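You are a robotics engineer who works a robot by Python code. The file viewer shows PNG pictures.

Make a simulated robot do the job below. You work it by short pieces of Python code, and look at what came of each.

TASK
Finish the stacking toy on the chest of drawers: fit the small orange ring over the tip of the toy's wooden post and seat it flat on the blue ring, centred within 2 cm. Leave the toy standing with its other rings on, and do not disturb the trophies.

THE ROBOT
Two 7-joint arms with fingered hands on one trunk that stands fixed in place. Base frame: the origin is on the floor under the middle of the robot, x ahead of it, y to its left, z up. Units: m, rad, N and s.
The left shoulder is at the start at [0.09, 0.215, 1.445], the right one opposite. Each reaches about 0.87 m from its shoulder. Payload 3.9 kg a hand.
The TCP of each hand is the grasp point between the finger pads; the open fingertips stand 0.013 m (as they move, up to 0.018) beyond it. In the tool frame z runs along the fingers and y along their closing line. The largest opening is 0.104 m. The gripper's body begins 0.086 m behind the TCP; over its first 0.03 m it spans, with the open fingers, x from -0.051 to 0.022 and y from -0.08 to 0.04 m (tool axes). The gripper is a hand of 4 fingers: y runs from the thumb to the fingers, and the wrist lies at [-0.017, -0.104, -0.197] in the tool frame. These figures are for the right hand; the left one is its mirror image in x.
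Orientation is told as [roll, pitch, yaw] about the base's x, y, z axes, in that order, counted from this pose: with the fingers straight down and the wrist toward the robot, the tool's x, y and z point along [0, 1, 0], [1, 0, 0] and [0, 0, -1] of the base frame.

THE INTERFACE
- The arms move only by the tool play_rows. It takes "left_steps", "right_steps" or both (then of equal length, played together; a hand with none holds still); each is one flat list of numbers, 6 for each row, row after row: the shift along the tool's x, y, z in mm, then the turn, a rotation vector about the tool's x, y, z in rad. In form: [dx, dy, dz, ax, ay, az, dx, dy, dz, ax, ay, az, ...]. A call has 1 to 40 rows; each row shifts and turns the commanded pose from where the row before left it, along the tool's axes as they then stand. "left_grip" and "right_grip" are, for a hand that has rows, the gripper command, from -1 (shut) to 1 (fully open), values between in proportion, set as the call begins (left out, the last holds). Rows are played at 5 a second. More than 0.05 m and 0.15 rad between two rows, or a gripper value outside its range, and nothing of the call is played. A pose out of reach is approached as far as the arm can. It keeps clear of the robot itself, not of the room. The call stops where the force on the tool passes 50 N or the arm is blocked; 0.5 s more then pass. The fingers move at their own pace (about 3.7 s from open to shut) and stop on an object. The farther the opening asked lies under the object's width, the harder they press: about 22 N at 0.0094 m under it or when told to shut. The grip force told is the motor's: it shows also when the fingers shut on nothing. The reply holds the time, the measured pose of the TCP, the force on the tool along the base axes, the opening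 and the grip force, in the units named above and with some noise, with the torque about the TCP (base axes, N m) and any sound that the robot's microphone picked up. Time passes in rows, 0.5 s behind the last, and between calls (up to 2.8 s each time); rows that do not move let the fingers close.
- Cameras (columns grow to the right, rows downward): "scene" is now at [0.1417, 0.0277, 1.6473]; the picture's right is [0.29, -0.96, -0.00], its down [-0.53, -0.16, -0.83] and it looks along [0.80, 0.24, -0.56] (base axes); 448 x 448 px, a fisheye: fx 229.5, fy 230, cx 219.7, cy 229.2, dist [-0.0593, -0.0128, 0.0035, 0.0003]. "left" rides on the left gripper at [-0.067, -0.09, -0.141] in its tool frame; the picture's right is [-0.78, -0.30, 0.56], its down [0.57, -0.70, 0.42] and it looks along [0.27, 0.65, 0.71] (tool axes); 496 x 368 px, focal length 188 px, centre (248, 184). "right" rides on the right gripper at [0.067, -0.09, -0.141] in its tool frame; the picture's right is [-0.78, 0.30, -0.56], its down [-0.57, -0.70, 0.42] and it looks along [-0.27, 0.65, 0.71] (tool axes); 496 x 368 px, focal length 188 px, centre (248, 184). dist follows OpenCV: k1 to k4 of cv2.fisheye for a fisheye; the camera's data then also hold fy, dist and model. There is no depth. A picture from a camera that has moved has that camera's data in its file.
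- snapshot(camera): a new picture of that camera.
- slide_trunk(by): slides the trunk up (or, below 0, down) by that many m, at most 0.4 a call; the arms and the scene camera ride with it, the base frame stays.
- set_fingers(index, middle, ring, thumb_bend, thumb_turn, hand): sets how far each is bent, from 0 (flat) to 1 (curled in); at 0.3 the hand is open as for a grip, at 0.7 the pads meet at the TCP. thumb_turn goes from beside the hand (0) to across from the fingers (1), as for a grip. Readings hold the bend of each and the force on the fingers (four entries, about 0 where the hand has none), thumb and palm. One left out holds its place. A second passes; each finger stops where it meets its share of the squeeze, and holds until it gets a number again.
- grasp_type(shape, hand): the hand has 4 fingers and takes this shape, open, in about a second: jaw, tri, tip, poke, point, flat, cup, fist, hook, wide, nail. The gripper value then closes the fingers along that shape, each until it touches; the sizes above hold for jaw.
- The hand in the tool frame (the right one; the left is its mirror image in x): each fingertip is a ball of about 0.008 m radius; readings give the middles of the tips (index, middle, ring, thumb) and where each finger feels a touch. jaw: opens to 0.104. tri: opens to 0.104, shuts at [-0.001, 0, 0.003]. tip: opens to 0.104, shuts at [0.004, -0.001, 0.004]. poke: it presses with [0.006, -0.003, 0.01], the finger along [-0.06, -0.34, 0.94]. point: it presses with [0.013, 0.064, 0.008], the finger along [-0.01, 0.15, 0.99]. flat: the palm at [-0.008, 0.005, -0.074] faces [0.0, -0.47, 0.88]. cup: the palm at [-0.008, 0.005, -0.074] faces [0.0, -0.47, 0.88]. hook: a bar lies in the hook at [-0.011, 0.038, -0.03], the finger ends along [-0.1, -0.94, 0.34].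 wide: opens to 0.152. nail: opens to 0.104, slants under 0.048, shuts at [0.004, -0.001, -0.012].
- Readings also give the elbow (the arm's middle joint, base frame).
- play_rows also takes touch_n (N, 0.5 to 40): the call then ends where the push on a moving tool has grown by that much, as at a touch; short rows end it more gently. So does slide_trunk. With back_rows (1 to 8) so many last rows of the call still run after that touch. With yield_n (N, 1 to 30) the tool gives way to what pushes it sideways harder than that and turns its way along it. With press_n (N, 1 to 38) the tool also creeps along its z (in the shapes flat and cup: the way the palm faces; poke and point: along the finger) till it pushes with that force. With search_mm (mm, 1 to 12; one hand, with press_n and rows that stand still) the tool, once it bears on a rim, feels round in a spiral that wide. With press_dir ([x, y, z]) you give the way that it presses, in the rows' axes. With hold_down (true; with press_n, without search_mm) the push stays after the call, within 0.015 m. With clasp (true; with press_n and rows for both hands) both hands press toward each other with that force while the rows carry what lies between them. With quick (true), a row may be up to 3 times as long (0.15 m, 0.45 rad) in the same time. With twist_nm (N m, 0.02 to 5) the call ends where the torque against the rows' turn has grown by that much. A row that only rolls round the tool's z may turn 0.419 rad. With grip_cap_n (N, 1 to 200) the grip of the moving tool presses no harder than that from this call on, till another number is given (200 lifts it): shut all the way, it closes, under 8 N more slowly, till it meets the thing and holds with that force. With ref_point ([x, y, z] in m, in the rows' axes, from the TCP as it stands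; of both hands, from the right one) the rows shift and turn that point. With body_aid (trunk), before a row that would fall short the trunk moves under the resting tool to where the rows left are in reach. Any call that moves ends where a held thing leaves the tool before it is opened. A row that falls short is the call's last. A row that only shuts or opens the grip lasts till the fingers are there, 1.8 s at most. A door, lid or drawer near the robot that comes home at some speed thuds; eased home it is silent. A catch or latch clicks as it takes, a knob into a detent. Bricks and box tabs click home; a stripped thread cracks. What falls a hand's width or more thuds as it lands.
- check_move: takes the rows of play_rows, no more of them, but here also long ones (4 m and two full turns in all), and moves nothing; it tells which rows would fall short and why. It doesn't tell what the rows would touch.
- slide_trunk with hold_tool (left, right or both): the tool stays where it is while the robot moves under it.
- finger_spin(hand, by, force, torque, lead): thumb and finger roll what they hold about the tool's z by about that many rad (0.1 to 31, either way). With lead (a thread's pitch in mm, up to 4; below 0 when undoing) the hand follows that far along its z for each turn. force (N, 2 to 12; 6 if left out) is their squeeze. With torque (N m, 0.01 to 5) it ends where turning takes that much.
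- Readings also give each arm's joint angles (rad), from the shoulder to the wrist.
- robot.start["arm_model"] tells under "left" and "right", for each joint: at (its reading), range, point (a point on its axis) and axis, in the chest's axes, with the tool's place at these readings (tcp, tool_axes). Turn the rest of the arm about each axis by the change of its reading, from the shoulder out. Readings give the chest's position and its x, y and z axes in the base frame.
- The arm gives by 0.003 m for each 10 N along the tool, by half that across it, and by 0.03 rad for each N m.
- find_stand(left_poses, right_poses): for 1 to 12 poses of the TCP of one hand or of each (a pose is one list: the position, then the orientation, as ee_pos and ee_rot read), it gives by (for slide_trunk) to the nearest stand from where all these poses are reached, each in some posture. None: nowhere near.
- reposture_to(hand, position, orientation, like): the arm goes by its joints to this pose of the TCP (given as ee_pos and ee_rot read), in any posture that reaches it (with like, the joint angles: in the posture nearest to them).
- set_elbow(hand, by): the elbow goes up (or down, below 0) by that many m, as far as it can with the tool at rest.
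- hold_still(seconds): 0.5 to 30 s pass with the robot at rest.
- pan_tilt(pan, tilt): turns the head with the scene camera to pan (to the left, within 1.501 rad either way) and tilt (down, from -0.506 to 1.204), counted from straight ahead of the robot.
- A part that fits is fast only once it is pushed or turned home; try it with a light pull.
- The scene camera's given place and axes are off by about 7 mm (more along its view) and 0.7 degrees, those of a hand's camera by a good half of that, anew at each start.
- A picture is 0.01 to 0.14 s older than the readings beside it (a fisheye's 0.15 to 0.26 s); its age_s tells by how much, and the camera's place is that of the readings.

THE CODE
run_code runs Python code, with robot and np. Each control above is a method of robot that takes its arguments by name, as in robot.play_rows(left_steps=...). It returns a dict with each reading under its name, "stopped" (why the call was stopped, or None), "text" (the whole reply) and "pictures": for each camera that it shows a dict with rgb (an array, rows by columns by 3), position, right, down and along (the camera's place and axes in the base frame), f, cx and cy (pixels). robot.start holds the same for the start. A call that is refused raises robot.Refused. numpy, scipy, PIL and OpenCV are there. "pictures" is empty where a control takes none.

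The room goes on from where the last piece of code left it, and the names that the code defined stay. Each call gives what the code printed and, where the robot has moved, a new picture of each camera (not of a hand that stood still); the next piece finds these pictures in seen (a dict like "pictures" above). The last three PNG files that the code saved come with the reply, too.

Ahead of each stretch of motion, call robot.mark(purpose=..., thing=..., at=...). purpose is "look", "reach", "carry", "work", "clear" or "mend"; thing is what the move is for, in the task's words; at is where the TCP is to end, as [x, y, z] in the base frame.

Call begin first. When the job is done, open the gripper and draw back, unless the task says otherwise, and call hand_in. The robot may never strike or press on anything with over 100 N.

Request:
begin()

```text
The code runs in /workdir/runs/start0.
clock: 0.0
left_ee_pos: [0.5326, 0.1681, 1.5758]
left_ee_rot: [-0.002, 0.002, 0.002]
left_force: [0.2, -0.3, -0.4]
left_wrist_torque: [0.02, 0.01, 0.01]
left_grip_width: 0.1035
left_finger_force: 0.0
left_shape: jaw
left_bend: [0.3, 0.3, 0.3, 0.3, 0.98]
left_finger forces: [0.0, 0.1, 0.0, 0.0, 0.0, 0.0]
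left_fingertips: [[-0.0121, 0.0587, 0.0026], [0.0109, 0.0597, 0.0048], [0.0348, 0.0601, 0.0002], [-0.0001, -0.06, 0.0012]]
left_joint angles: [1.831, 1.255, -0.911, 1.468, -1.621, 1.758, -2.508]
left_elbow: [0.2644, 0.4098, 1.5721]
right_ee_pos: [0.4564, -0.2866, 1.5144]
right_ee_rot: [0.003, -0.001, -0.002]
right_force: [-0.1, 0.3, -0.5]
right_wrist_torque: [0.03, 0.01, 0.0]
right_grip_width: 0.1037
right_finger_force: 0.0
right_shape: jaw
right_bend: [0.3, 0.3, 0.3, 0.3, 0.98]
right_finger forces: [0.0, 0.0, 0.1, 0.0, 0.0, 0.0]
right_fingertips: [[0.0125, 0.0588, 0.0037], [-0.0108, 0.0601, 0.0041], [-0.0345, 0.0591, 0.0006], [-0.0003, -0.0599, 0.0007]]
right_joint angles: [1.126, 1.768, -0.365, 1.819, -1.408, 1.616, -2.653]
right_elbow: [0.1338, -0.4917, 1.5272]
trunk travel left (down, up): [-0.873, 0.067]
chest position: [0.0001, 0.0, 1.42]
chest axes: [[1.0, 0.0004, -0.0002], [-0.0004, 1.0, 0.0], [0.0002, 0.0, 1.0]]
head pan, tilt: [0.293, 0.59]
at 0 s; pictures: scene, right, left
```

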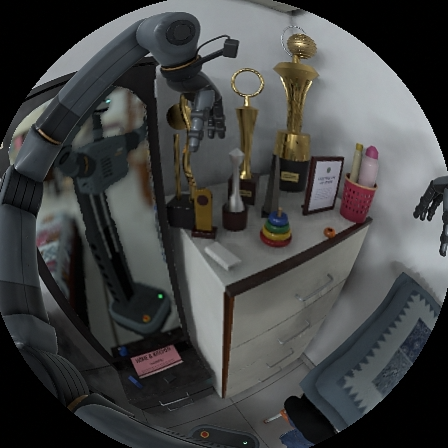

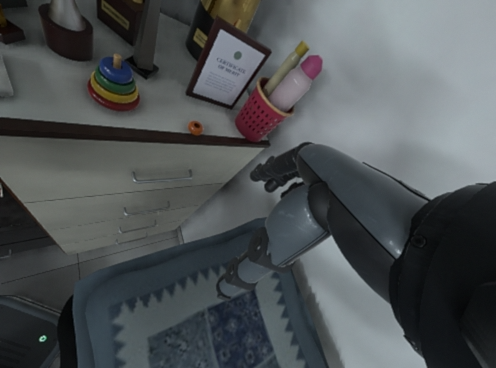

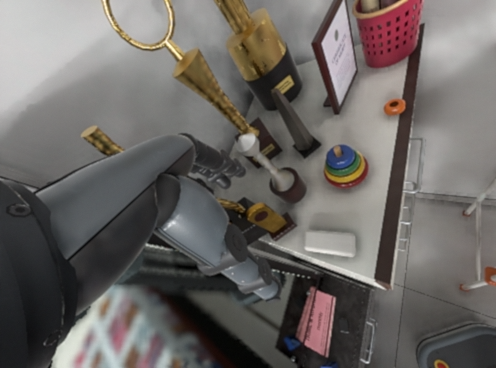

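```python
import cv2, numpy as np
from PIL import Image
S=robot.start
print(S.keys())
for k,p in S['pictures'].items():
    print(k,{a:(b if a!='rgb' else b.shape) for a,b in p.items()})
print(S['arm_model'])
def up(p,name,box=None,s=3):
    im=p['rgb']
    if box: im=im[box[1]:box[3],box[0]:box[2]]
    Image.fromarray(cv2.resize(im,None,fx=s,fy=s,interpolation=cv2.INTER_CUBIC)).save(name)
up(S['pictures']['scene'],'a.png',(160,110,400,310),5)
up(S['pictures']['right'],'b.png',(60,20,300,180),5)
up(S['pictures']['left'],'c.png',(260,60,440,220),6)
```

```text
dict_keys(['stopped', 'text', 'clock', 'left_ee_pos', 'left_ee_rot', 'left_force', 'left_wrist_torque', 'left_grip_width', 'left_finger_force', 'left_shape', 'left_bend', 'left_finger forces', 'left_fingertips', 'left_joint angles', 'left_elbow', 'right_ee_pos', 'right_ee_rot', 'right_force', 'right_wrist_torque', 'right_grip_width', 'right_finger_force', 'right_shape', 'right_bend', 'right_finger forces', 'right_fingertips', 'right_joint angles', 'right_elbow', 'trunk travel left (down, up)', 'chest position', 'chest axes', 'head pan, tilt', 'pictures', 'arm_model'])
scene {'position': array([0.1417, 0.0277, 1.6473]), 'right': array([ 2.901e-01, -9.570e-01, -1.000e-04]), 'down': array([-0.5325, -0.1613, -0.8309]), 'along': array([ 0.7952,  0.2411, -0.5564]), 'f': 229.5, 'cx': 219.7, 'cy': 229.2, 'fy': 230.0, 'dist': array([-0.0593, -0.0128,  0.0035,  0.0003]), 'model': 'fisheye', 'age_s': 0.167, 'rgb': (448, 448, 3)}
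right {'position': array([ 0.3669, -0.2185,  1.6552]), 'right': array([ 0.295 , -0.7757,  0.5578]), 'down': array([-0.6998, -0.5729, -0.4266]), 'along': array([ 0.6505, -0.2645, -0.7119]), 'f': 188.5, 'cx': 248.0, 'cy': 184.0, 'age_s': 0.038, 'rgb': (368, 496, 3)}
left {'position': array([0.4428, 0.1012, 1.7176]), 'right': array([-0.2966, -0.7754, -0.5575]), 'down': array([-0.7009,  0.5732, -0.4243]), 'along': array([ 0.6486,  0.2649, -0.7136]), 'f': 188.5, 'cx': 248.0, 'cy': 184.0, 'age_s': 0.041, 'rgb': (368, 496, 3)}
{'left': {'at': [1.8305, 1.25489, -0.91071, 1.46747, -1.62106, 1.75824, -2.50786], 'range': [[-1.15192, 2.96706], [-0.40143, 2.56563], [-2.56563, 2.56563], [0.03491, 2.51327], [-2.86234, 2.86234], [-2.00713, 2.00713], [-3.00197, 3.00197]], 'point': [[0.0697, 0.1536, 0.0001], [0.0896, 0.2155, 0.0247], [0.138, 0.2793, 0.058], [0.2649, 0.4086, 0.1531], [0.3368, 0.3692, 0.2309], [0.4284, 0.1849, 0.354], [0.4615, 0.1849, 0.3101]], 'axis': [[0.0001, -0.9554, -0.2955], [-0.2569, -0.2856, 0.9233], [-0.5583, -0.736, -0.383], [0.6867, -0.1508, -0.7111], [-0.5207, 0.5806, -0.626], [0.4721, 0.8067, 0.3555], [-0.6018, 0.0003, 0.7986]], 'slides': [False, False, False, False, False, False, False], 'tcp': [0.5329, 0.168, 0.1575], 'tool_axes': [[-0.001, 1.0, -0.0011], [1.0, 0.001, 0.0], [0.0, -0.0011, -1.0]]}, 'right': {'at': [1.12539, 1.76767, -0.3639, 1.81933, -1.40831, 1.616, -2.65255], 'range': [[-1.15192, 2.96706], [-0.40143, 2.56563], [-2.56563, 2.56563], [0.03491, 2.51327], [-2.86234, 2.86234], [-2.00713, 2.00713], [-3.00197, 3.00197]], 'point': [[0.0697, -0.1535, 0.0001], [0.0883, -0.2195, 0.0113], [0.0963, -0.3031, 0.0331], [0.1366, -0.491, 0.1034], [0.2185, -0.4659, 0.1773], [0.3523, -0.3029, 0.2914], [0.3854, -0.3029, 0.2475]], 'axis': [[-0.0001, -0.9553, 0.2956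], [-0.4306, -0.2667, -0.8622], [0.0929, -0.9634, 0.2516], [-0.6857, 0.1214, 0.7177], [0.6769, 0.4688, 0.5674], [-0.3751, 0.883, -0.2821], [0.602, 0.0006, -0.7985]], 'slides': [False, False, False, False, False, False, False], 'tcp': [0.4567, -0.2859, 0.0949], 'tool_axes': [[0.0001, 1.0, 0.0008], [1.0, -0.0001, 0.0003], [0.0003, 0.0008, -1.0]]}}
at 0 s; pictures: a.png, b.png, c.png
```

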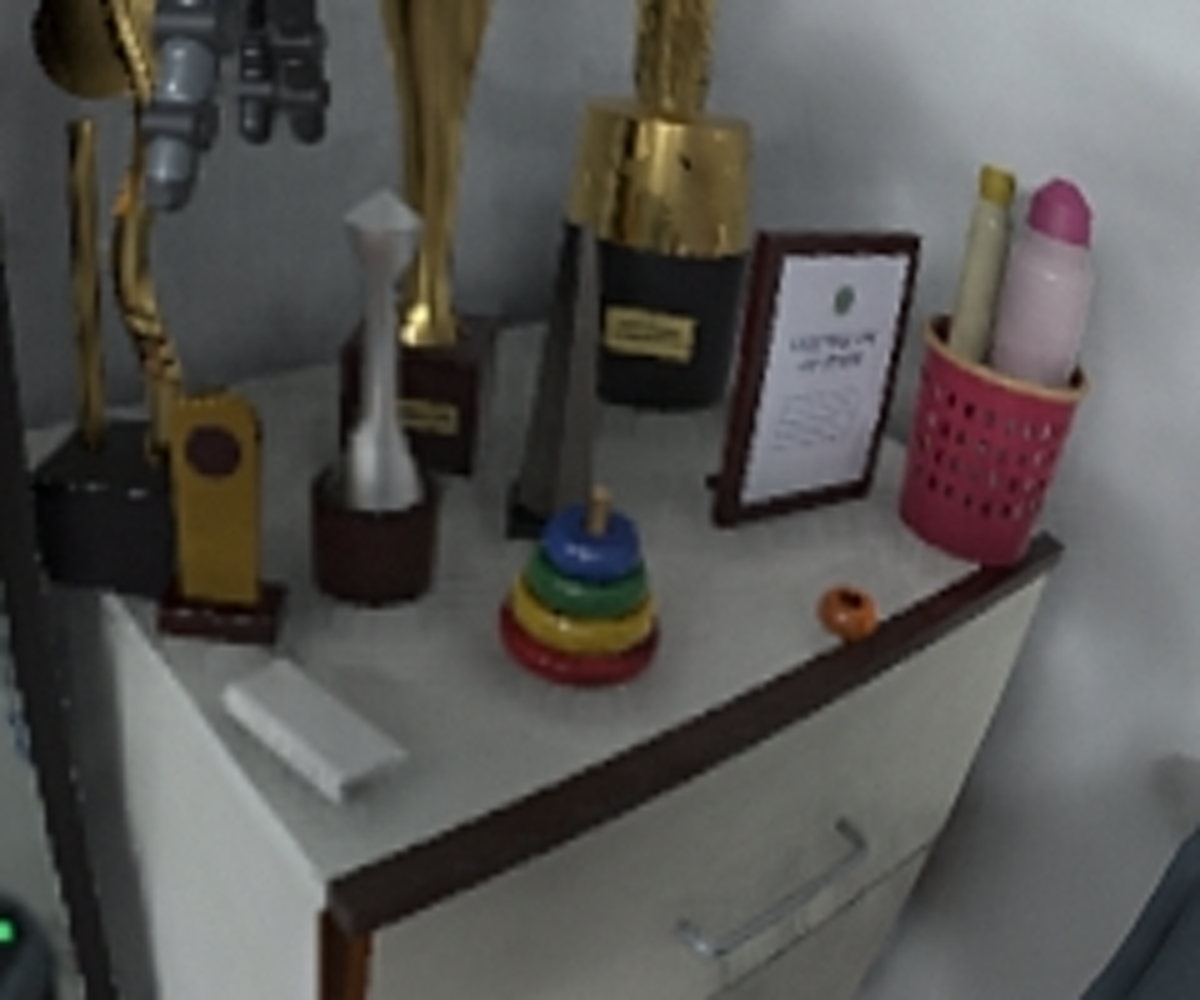

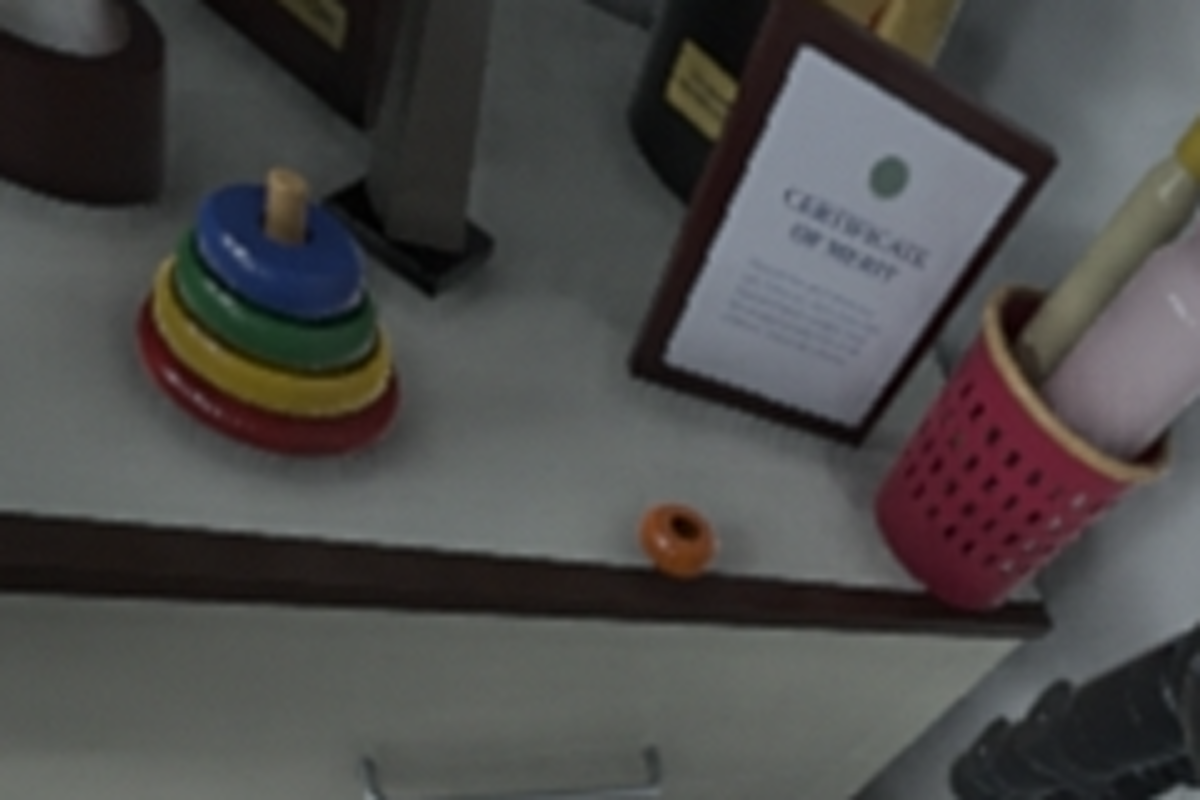

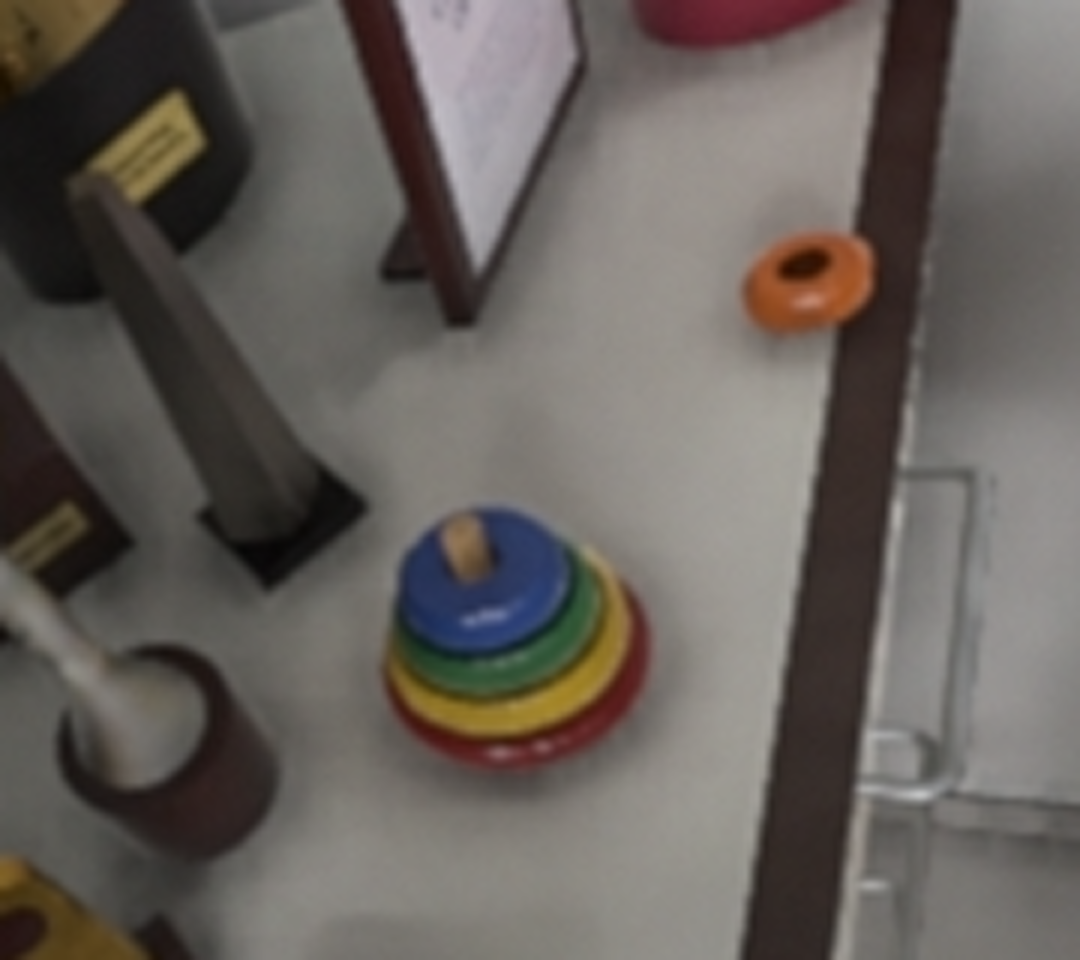

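```python
from scipy.spatial.transform import Rotation as Rot
def ray(p,uv):
    u,v=uv
    if p.get('model')=='fisheye':
        K=np.array([[p['f'],0,p['cx']],[0,p['fy'],p['cy']],[0,0,1]])
        x,y=cv2.fisheye.undistortPoints(np.array([[[u,v]]],float),K,np.array(p['dist'],float))[0,0]
    else:
        x=(u-p['cx'])/p['f']; y=(v-p['cy'])/p['f']
    d=x*np.array(p['right'])+y*np.array(p['down'])+np.array(p['along'])
    return np.array(p['position']),d/np.linalg.norm(d)
def proj(p,P):
    P=np.atleast_2d(P)-p['position']
    c=np.stack([P@p['right'],P@p['down'],P@p['along']],1)
    if p.get('model')=='fisheye':
        r=np.hypot(c[:,0],c[:,1]); th=np.arctan2(r,c[:,2]); k=p['dist']
        td=th*(1+k[0]*th**2+k[1]*th**4+k[2]*th**6+k[3]*th**8)
        return np.stack([p['cx']+p['f']*td*c[:,0]/r,p['cy']+p['fy']*td*c[:,1]/r],1)
    return np.stack([p['cx']+p['f']*c[:,0]/c[:,2],p['cy']+p['f']*c[:,1]/c[:,2]],1)
def tri(obs):
    A=np.zeros((3,3));b=np.zeros(3);rs=[]
    for p,uv in obs:
        o,d=ray(p,uv);M=np.eye(3)-np.outer(d,d);A+=M;b+=M@o;rs.append((o,M))
    X=np.linalg.solve(A,b)
    return X,[round(1000*np.linalg.norm(M@(X-o)),1) for o,M in rs]
def onz(p,uv,z):
    o,d=ray(p,uv);return o+d*(z-o[2])/d[2]
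P0=S['pictures']
def un(X,Y,box,s): return ((X+.5)/s-.5+box[0],(Y+.5)/s-.5+box[1])
a=lambda X,Y:(P0['scene'],un(X,Y,(160,110),5))
b=lambda X,Y:(P0['right'],un(X,Y,(60,20),5))
c=lambda X,Y:(P0['left'],un(X,Y,(260,60),6))
np.set_printoptions(precision=4,suppress=True)
pts={'ring hole':[a(850,602),b(684,525),c(805,263)],
'ring ctr':[a(848,613),b(679,540),c(809,282)],
'post tip':[a(602,490),b(287,178),c(461,524)],
'post base':[a(598,533),b(286,238),c(474,570)],
'frame BL':[a(720,527),b(633,370),c(470,322)],
'frame BR':[a(868,497),b(860,445),c(586,65)],
'obelisk top':[a(580,225),c(88,185)],
'obelisk base corner':[b(434,294),c(367,508)],
'frameTR':[a(920,237),b(1055,155)],
'frameTL':[a(760,235),b(785,-5)],
'chest corner R':[a(1062,548),b(1050,625)],
}
for k,o in pts.items(): print(k,*tri(o))
up(P0['left'],'c.png',None,3)
up(P0['right'],'b.png',None,3)
up(P0['scene'],'a.png',None,3)
```

```text
ring hole [ 0.7655 -0.1529  1.2835] [np.float64(7.7), np.float64(2.6), np.float64(6.2)]
ring ctr [ 0.7645 -0.1538  1.2742] [np.float64(7.1), np.float64(2.4), np.float64(5.5)]
post tip [0.699  0.0217 1.3632] [np.float64(4.9), np.float64(1.1), np.float64(4.4)]
post base [0.7002 0.0218 1.3354] [np.float64(3.5), np.float64(2.0), np.float64(2.9)]
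frame BL [ 0.866  -0.0692  1.2653] [np.float64(6.8), np.float64(2.1), np.float64(5.7)]
frame BR [ 0.9578 -0.1971  1.2675] [np.float64(7.3), np.float64(2.1), np.float64(5.9)]
obelisk top [0.8391 0.0536 1.4734] [np.float64(6.2), np.float64(6.2)]
obelisk base corner [0.8073 0.0182 1.2693] [np.float64(0.2), np.float64(0.2)]
frameTR [ 0.9743 -0.1943  1.4769] [np.float64(1.9), np.float64(1.9)]
frameTL [ 0.8899 -0.0603  1.4703] [np.float64(0.3), np.float64(0.3)]
chest corner R [ 0.9758 -0.3901  1.2451] [np.float64(0.5), np.float64(0.5)]
at 0 s; pictures: c.png, b.png, a.png
```

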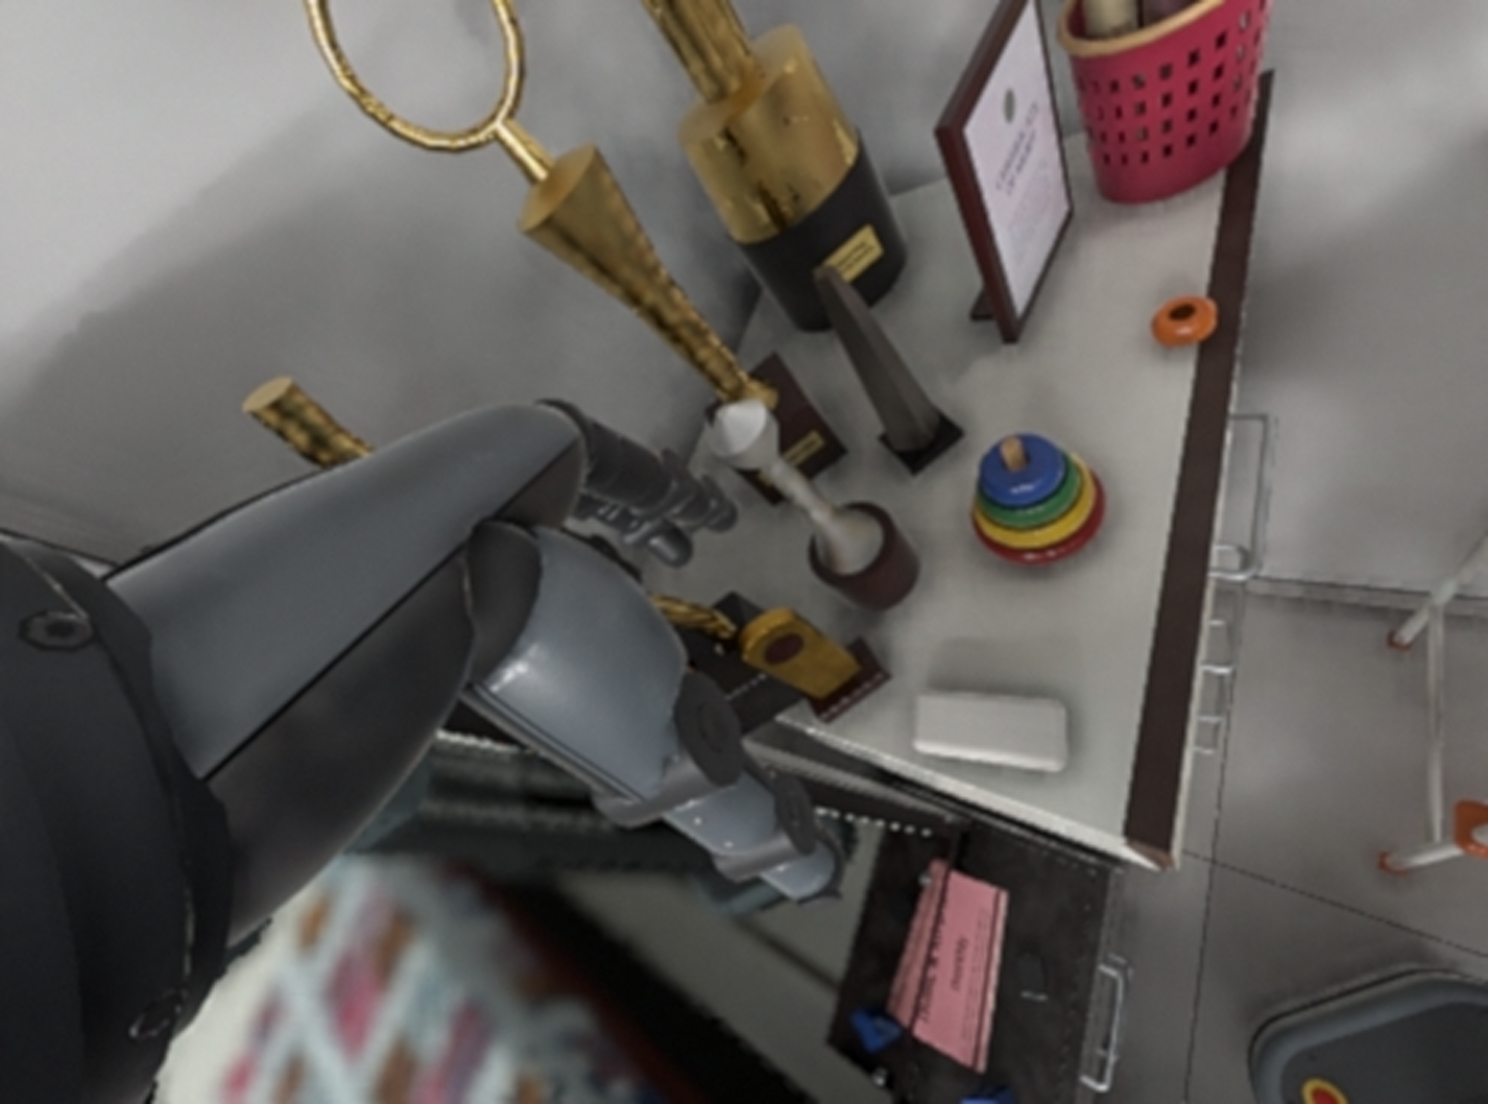

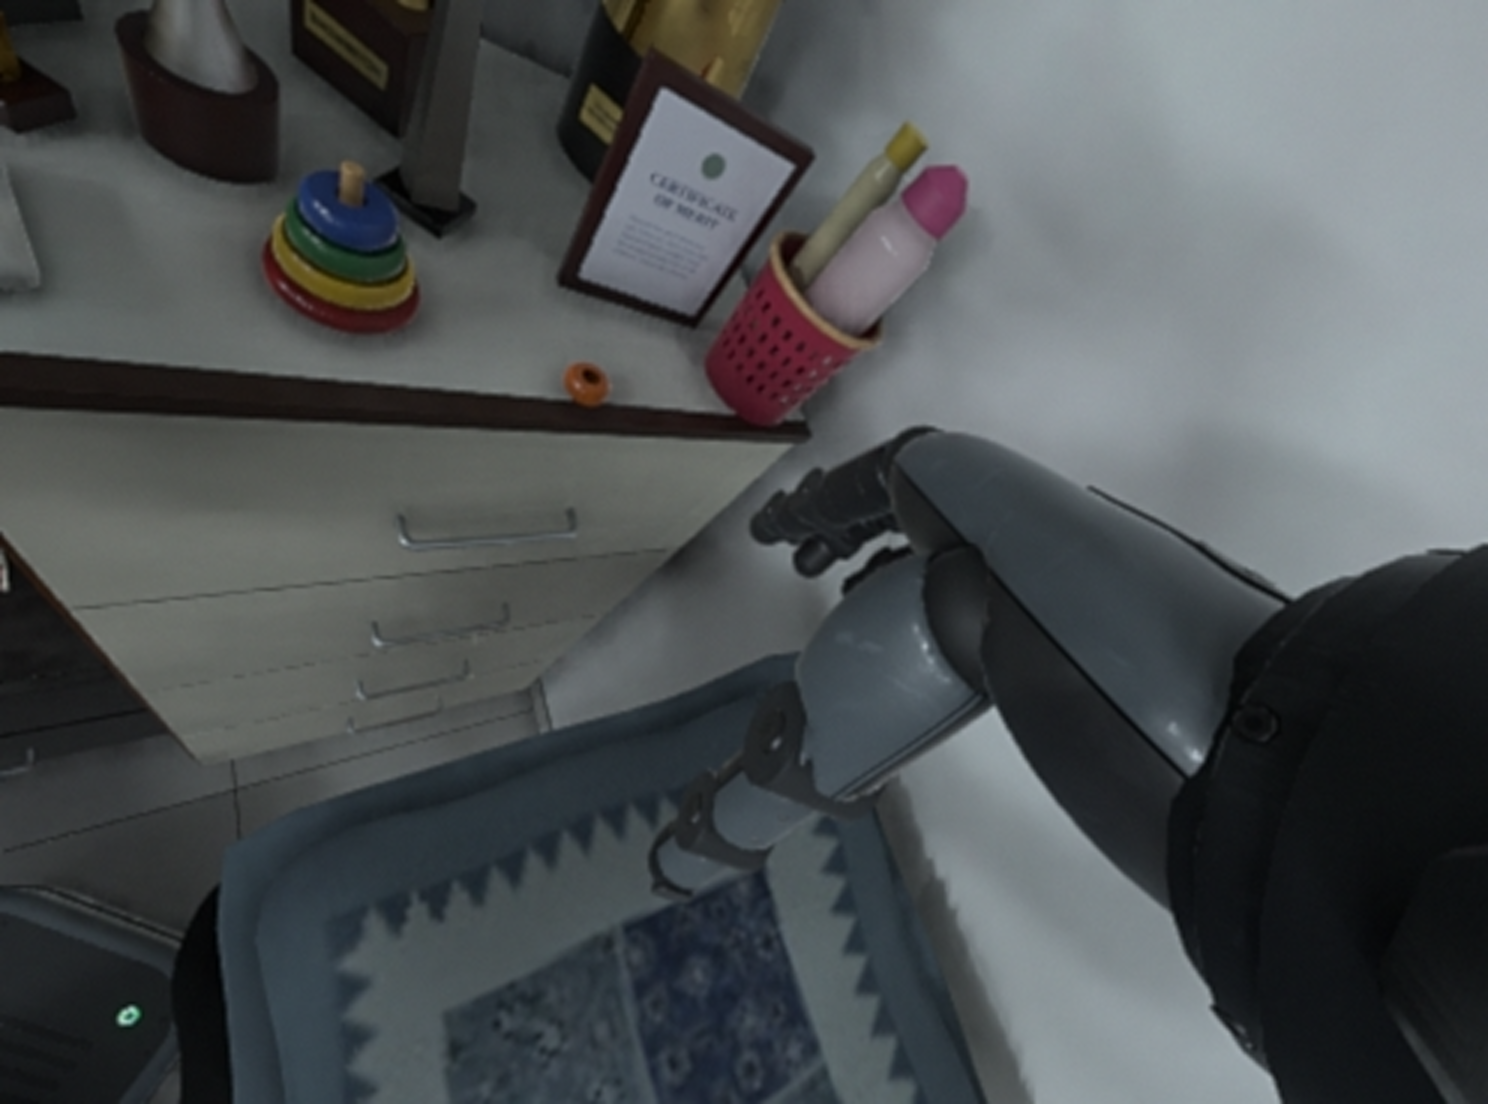

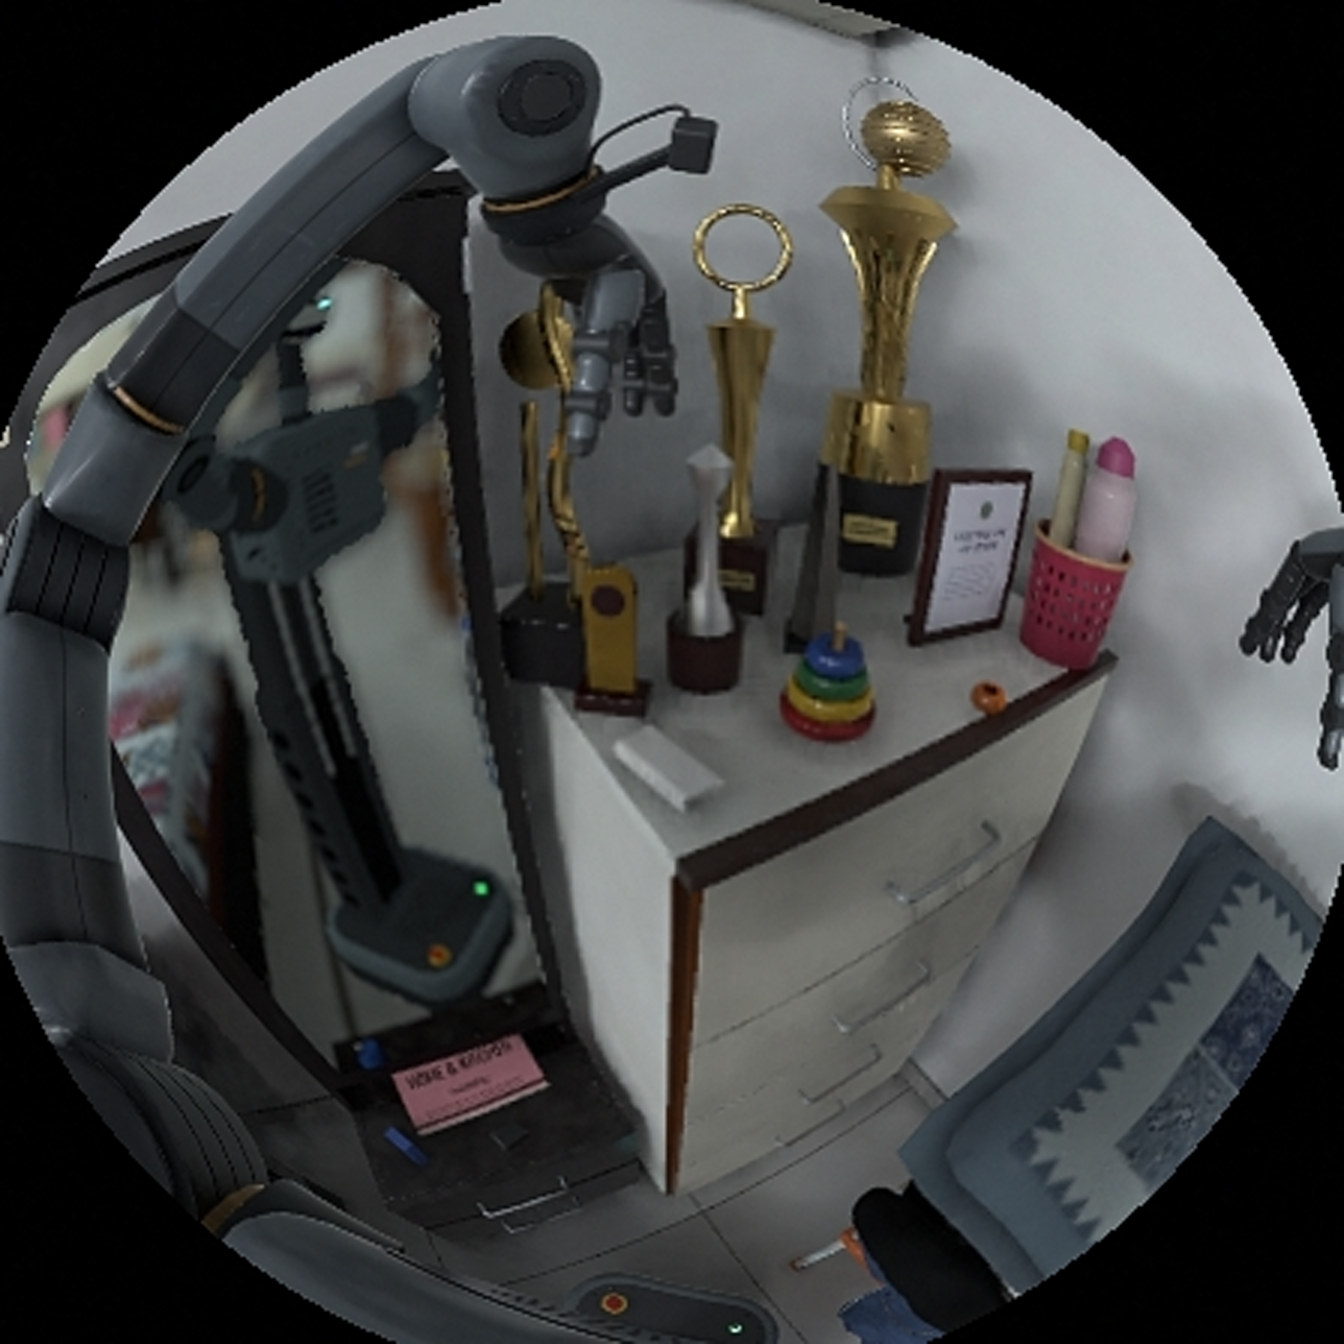

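```python
def snap(cam,n=6):
    ps=[robot.snapshot(camera=cam)['pictures'][cam] for _ in range(n)]
    p=dict(ps[-1]); p['rgbf']=np.mean([q['rgb'].astype(float) for q in ps],0); p['rgb']=np.clip(p['rgbf']+.5,0,255).astype(np.uint8)
    for k in ['position','right','down','along']:
        p[k+'_sd']=np.std([q[k] for q in ps],0); p[k]=np.mean([q[k] for q in ps],0)
    return p
A0={k:snap(k) for k in ['scene','right','left']}
for k in A0: print(k,A0[k]['position'],A0[k]['position_sd'],A0[k]['along'],A0[k]['along_sd'])
def crop(p,P,r=16,s=16,g=1.0):
    u,v=np.round(proj(p,P)[0]).astype(int)
    im=cv2.copyMakeBorder(p['rgb'],200,200,200,200,cv2.BORDER_CONSTANT)[v-r+200:v+r+200,u-r+200:u+r+200]
    im=np.clip(im.astype(float)*g,0,255).astype(np.uint8)
    return cv2.resize(im,None,fx=s,fy=s,interpolation=cv2.INTER_CUBIC),(u-r,v-r)
rows=[]
for P in [[0.7645,-0.1538,1.2742],[0.70,0.0217,1.345]]:
    cs=[crop(A0[k],np.array(P),g=1.4) for k in A0]; print([c_[1] for c_ in cs])
    rows.append(np.hstack([c_[0] for c_ in cs]))
Image.fromarray(np.vstack(rows)).save('a.png')
for yaw in [0,0.3,0.6]:
    print(yaw,robot.find_stand(right_poses=[[0.765,-0.153,1.283,0,0,yaw],[0.765,-0.153,1.40,0,0,yaw],[0.70,0.022,1.42,0,0,yaw],[0.70,0.022,1.355,0,0,yaw]])['text'])
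```

```text
scene [0.1417 0.0277 1.6473] [0. 0. 0.] [ 0.7952  0.2411 -0.5564] [0. 0. 0.]
right [ 0.3669 -0.2185  1.6552] [0. 0. 0.] [ 0.6505 -0.2645 -0.7119] [0. 0. 0.]
left [0.4428 0.1012 1.7176] [0. 0. 0.] [ 0.6486  0.2649 -0.7136] [0. 0. 0.]
[(np.int64(315), np.int64(216)), (np.int64(179), np.int64(112)), (np.int64(376), np.int64(92))]
[(np.int64(265), np.int64(197)), (np.int64(100), np.int64(48)), (np.int64(320), np.int64(137))]
0 by: 0.0
0.3 by: 0.0
0.6 by: None
at 0 s; pictures: scene, a.png
```

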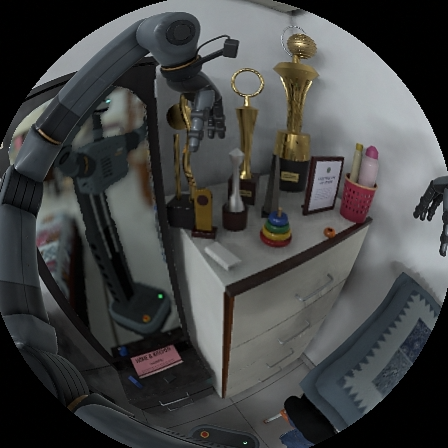

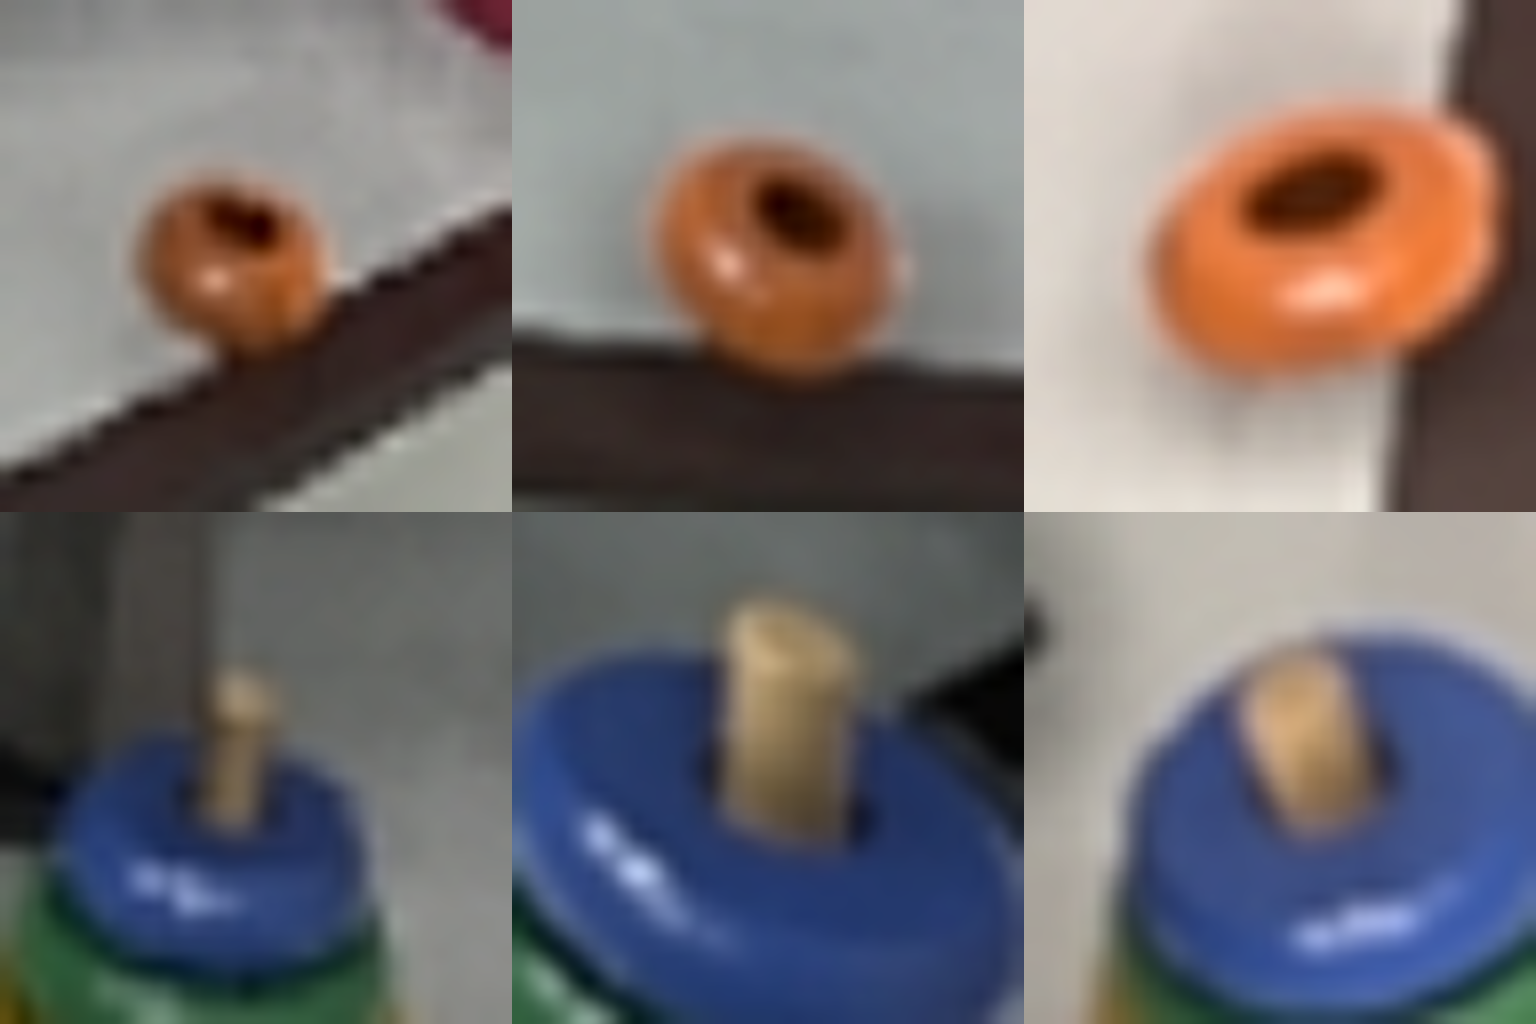

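```python
R0=np.array([[0,1,0],[1,0,0],[0,0,-1.]]).T
def Rof(rpy): return Rot.from_euler('xyz',rpy).as_matrix()@R0
def rows_from(poses,p,R):
    out=[]
    for q,Q in poses:
        out+=list(1000*R.T@(q-p))+list(Rot.from_matrix(R.T@Q).as_rotvec()); p,R=q,Q
    return [float(x) for x in out]
def bez(ctrl,n,Ra,Rb,ease=True):
    ctrl=np.array(ctrl,float); t=np.linspace(0,1,400)
    from math import comb
    m=len(ctrl)-1
    C=sum(comb(m,i)*((1-t)**(m-i)*t**i)[:,None]*ctrl[i] for i in range(m+1))
    L=np.r_[0,np.cumsum(np.linalg.norm(np.diff(C,axis=0),axis=1))]
    rv=Rot.from_matrix(Ra.T@Rb).as_rotvec(); out=[]
    for i in range(1,n+1):
        s=i/n
        if ease: s=(1-np.cos(np.pi*s))/2
        out.append((np.array([np.interp(s*L[-1],L,C[:,k]) for k in range(3)]),Ra@Rot.from_rotvec(rv*s).as_matrix()))
    return out
p=np.array(S['right_ee_pos']);R=Rof(S['right_ee_rot'])
for yaw in [0,0.15,0.3,0.45]:
    Q=Rof([0,0,yaw])
    way=[(np.array(w),Q) for w in [[0.755,-0.157,1.35],[0.765,-0.155,1.28],[0.765,-0.155,1.36],[0.70,0.022,1.41],[0.70,0.022,1.35],[0.69,0.02,1.43],[0.55,-0.15,1.48]]]
    print(yaw,robot.check_move(right_steps=rows_from(way,p,R))['text'])
for k,o in {'ring hole':[b(684,525),c(805,263)],'ring ctr':[b(679,540),c(809,282)],'post tip':[b(287,178),c(461,524)],'frame BL':[b(633,370),c(470,322)],'frame BR':[b(860,445),c(586,65)]}.items(): print(k,*tri(o))
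f3=lambda k,X,Y:(P0[k],un(X,Y,(0,0),3))
print('silver top',tri([f3('scene',710,450),f3('left',738,425)]))
for k,X,Y in [('left',1128,832),('left',1172,850),('left',1200,345),('left',1235,345),('left',1273,70),('right',0,352),('right',600,404),('right',0,388),('right',600,422)]:
    print(k,onz(*f3(k,X,Y),1.265))
```

```text
0 every row is in reach
right fingertips at the last pose, as now bent (base frame): [[0.609, -0.137, 1.477], [0.61, -0.16, 1.476], [0.609, -0.184, 1.48], [0.49, -0.149, 1.479]]
0.15 every row is in reach
right fingertips at the last pose, as now bent (base frame): [[0.607, -0.129, 1.477], [0.611, -0.151, 1.476], [0.614, -0.175, 1.48], [0.491, -0.158, 1.479]]
0.3 right hand would fall short: row 1, 2, 3, 4 (row 1: joint 7 at its end (1 is at the shoulder); short by 0.038 m and 0.035 rad; another posture of the arm reaches the last pose; with body_aid the robot looks for a place from which the rows are in reach)
right fingertips at the last pose, as now bent (base frame): [[0.603, -0.12, 1.477], [0.611, -0.142, 1.476], [0.617, -0.165, 1.48], [0.493, -0.167, 1.479]]
0.45 right hand would fall short: row 1, 2, 3, 4 (row 1: joint 7 at its end (1 is at the shoulder); short by 0.098 m and 0.122 rad; another posture of the arm reaches the last pose; with body_aid the robot looks for a place from which the rows are in reach)
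right fingertips at the last pose, as now bent (base frame): [[0.598, -0.113, 1.477], [0.609, -0.133, 1.476], [0.619, -0.155, 1.48], [0.496, -0.175, 1.479]]
ring hole [ 0.7601 -0.1547  1.2921] [np.float64(0.2), np.float64(0.2)]
ring ctr [ 0.76   -0.1561  1.281 ] [np.float64(0.1), np.float64(0.1)]
post tip [0.6961 0.0184 1.3679] [np.float64(0.5), np.float64(0.5)]
frame BL [ 0.8597 -0.0721  1.2732] [np.float64(0.3), np.float64(0.3)]
frame BR [ 0.9504 -0.198   1.2757] [np.float64(0.7), np.float64(0.7)]
silver top (array([0.7306, 0.1562, 1.4999]), [np.float64(3.6), np.float64(3.6)])
left [0.4783 0.109  1.265 ]
left [0.4616 0.0947 1.265 ]
left [ 0.7432 -0.1551  1.265 ]
left [ 0.7253 -0.1675  1.265 ]
left [ 0.9466 -0.3913  1.265 ]
right [0.5207 0.071  1.265 ]
right [ 0.7659 -0.1736  1.265 ]
right [0.5044 0.0543 1.265 ]
right [ 0.7472 -0.1839  1.265 ]
at 0 s; pictures: scene
```

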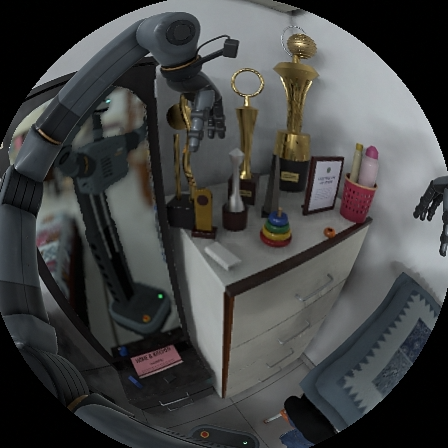

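```python
def show(r):
    print({k:r[k] for k in ['stopped','right_ee_pos','right_ee_rot','right_force','right_wrist_torque','right_grip_width','right_finger_force','right_finger forces','right_fingertips','right_joint angles','chest position'] if k in r})
YAW=0.1; QG=Rof([0,0,YAW])
pre=np.array([0.758,-0.155,1.345])
robot.mark(purpose="reach",thing="small orange ring",at=pre.tolist())
r=robot.grasp_type(shape='tri',hand='right')
p=np.array(r['right_ee_pos']);R=Rof(r['right_ee_rot'])
rows=rows_from(bez([p,[0.62,-0.21,1.48],[0.745,-0.16,1.44],pre],16,R,QG),p,R)
r=robot.play_rows(right_steps=rows,right_grip=0.35); show(r)
```

```text
{'stopped': None, 'right_ee_pos': [0.759, -0.1535, 1.3438], 'right_ee_rot': [0.0, 0.003, 0.104], 'right_force': [-0.9, -0.5, 1.0], 'right_wrist_torque': [0.01, 0.0, 0.0], 'right_grip_width': 0.0698, 'right_finger_force': 0.1, 'right_finger forces': [0.0, 0.0, 0.0, 0.0, 0.0, 0.0], 'right_fingertips': [[0.0111, 0.0426, 0.0038], [-0.011, 0.0418, 0.0042], [-0.0305, -0.0072, -0.0541], [0.0005, -0.044, 0.0028]], 'right_joint angles': [1.429, 0.761, -0.834, 0.878, -1.99, 1.264, -2.887], 'chest position': [0.0001, 0.0002, 1.42]}
at 5 s; pictures: scene, right
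```

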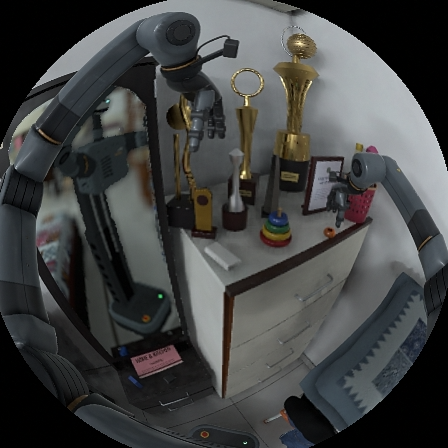

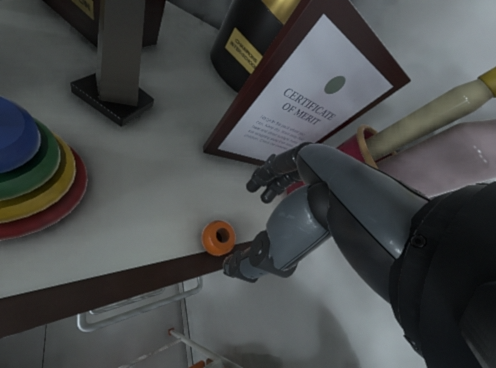

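```python
def snap(cam,n=6):
    rs=[robot.snapshot(camera=cam) for _ in range(n)]
    ps=[r_['pictures'][cam] for r_ in rs]
    p=dict(ps[-1]); p['rgbf']=np.mean([q['rgb'].astype(float) for q in ps],0); p['rgb']=np.clip(p['rgbf']+.5,0,255).astype(np.uint8)
    for k in ['position','right','down','along']:
        p[k]=np.mean([q[k] for q in ps],0)
    p['rs']=rs
    return p
r1=r
A1={k:snap(k) for k in ['scene','right','left']}
print(A1['right']['rs'][0].keys(), A1['right']['rs'][0]['text'])
print(A1['right']['position'],A1['left']['position'],A1['scene']['position'])
up(A1['right'],'a.png',(170,130,330,300),7)
up(A1['right'],'b.png',None,3)
cs=[crop(A1[k],np.array([0.76,-0.155,1.31]),r=40,s=9,g=1.4) for k in ['scene','left']];print([c_[1] for c_ in cs])
Image.fromarray(np.hstack([c_[0] for c_ in cs])).save('c.png')
```

```text
dict_keys(['stopped', 'text', 'taken', 'pictures']) taken
[ 0.6632 -0.0968  1.4846] [0.4432 0.1013 1.7174] [0.1418 0.0278 1.6473]
[(np.int64(294), np.int64(183)), (np.int64(354), np.int64(58))]
at 5 s; pictures: a.png, b.png, c.png
```

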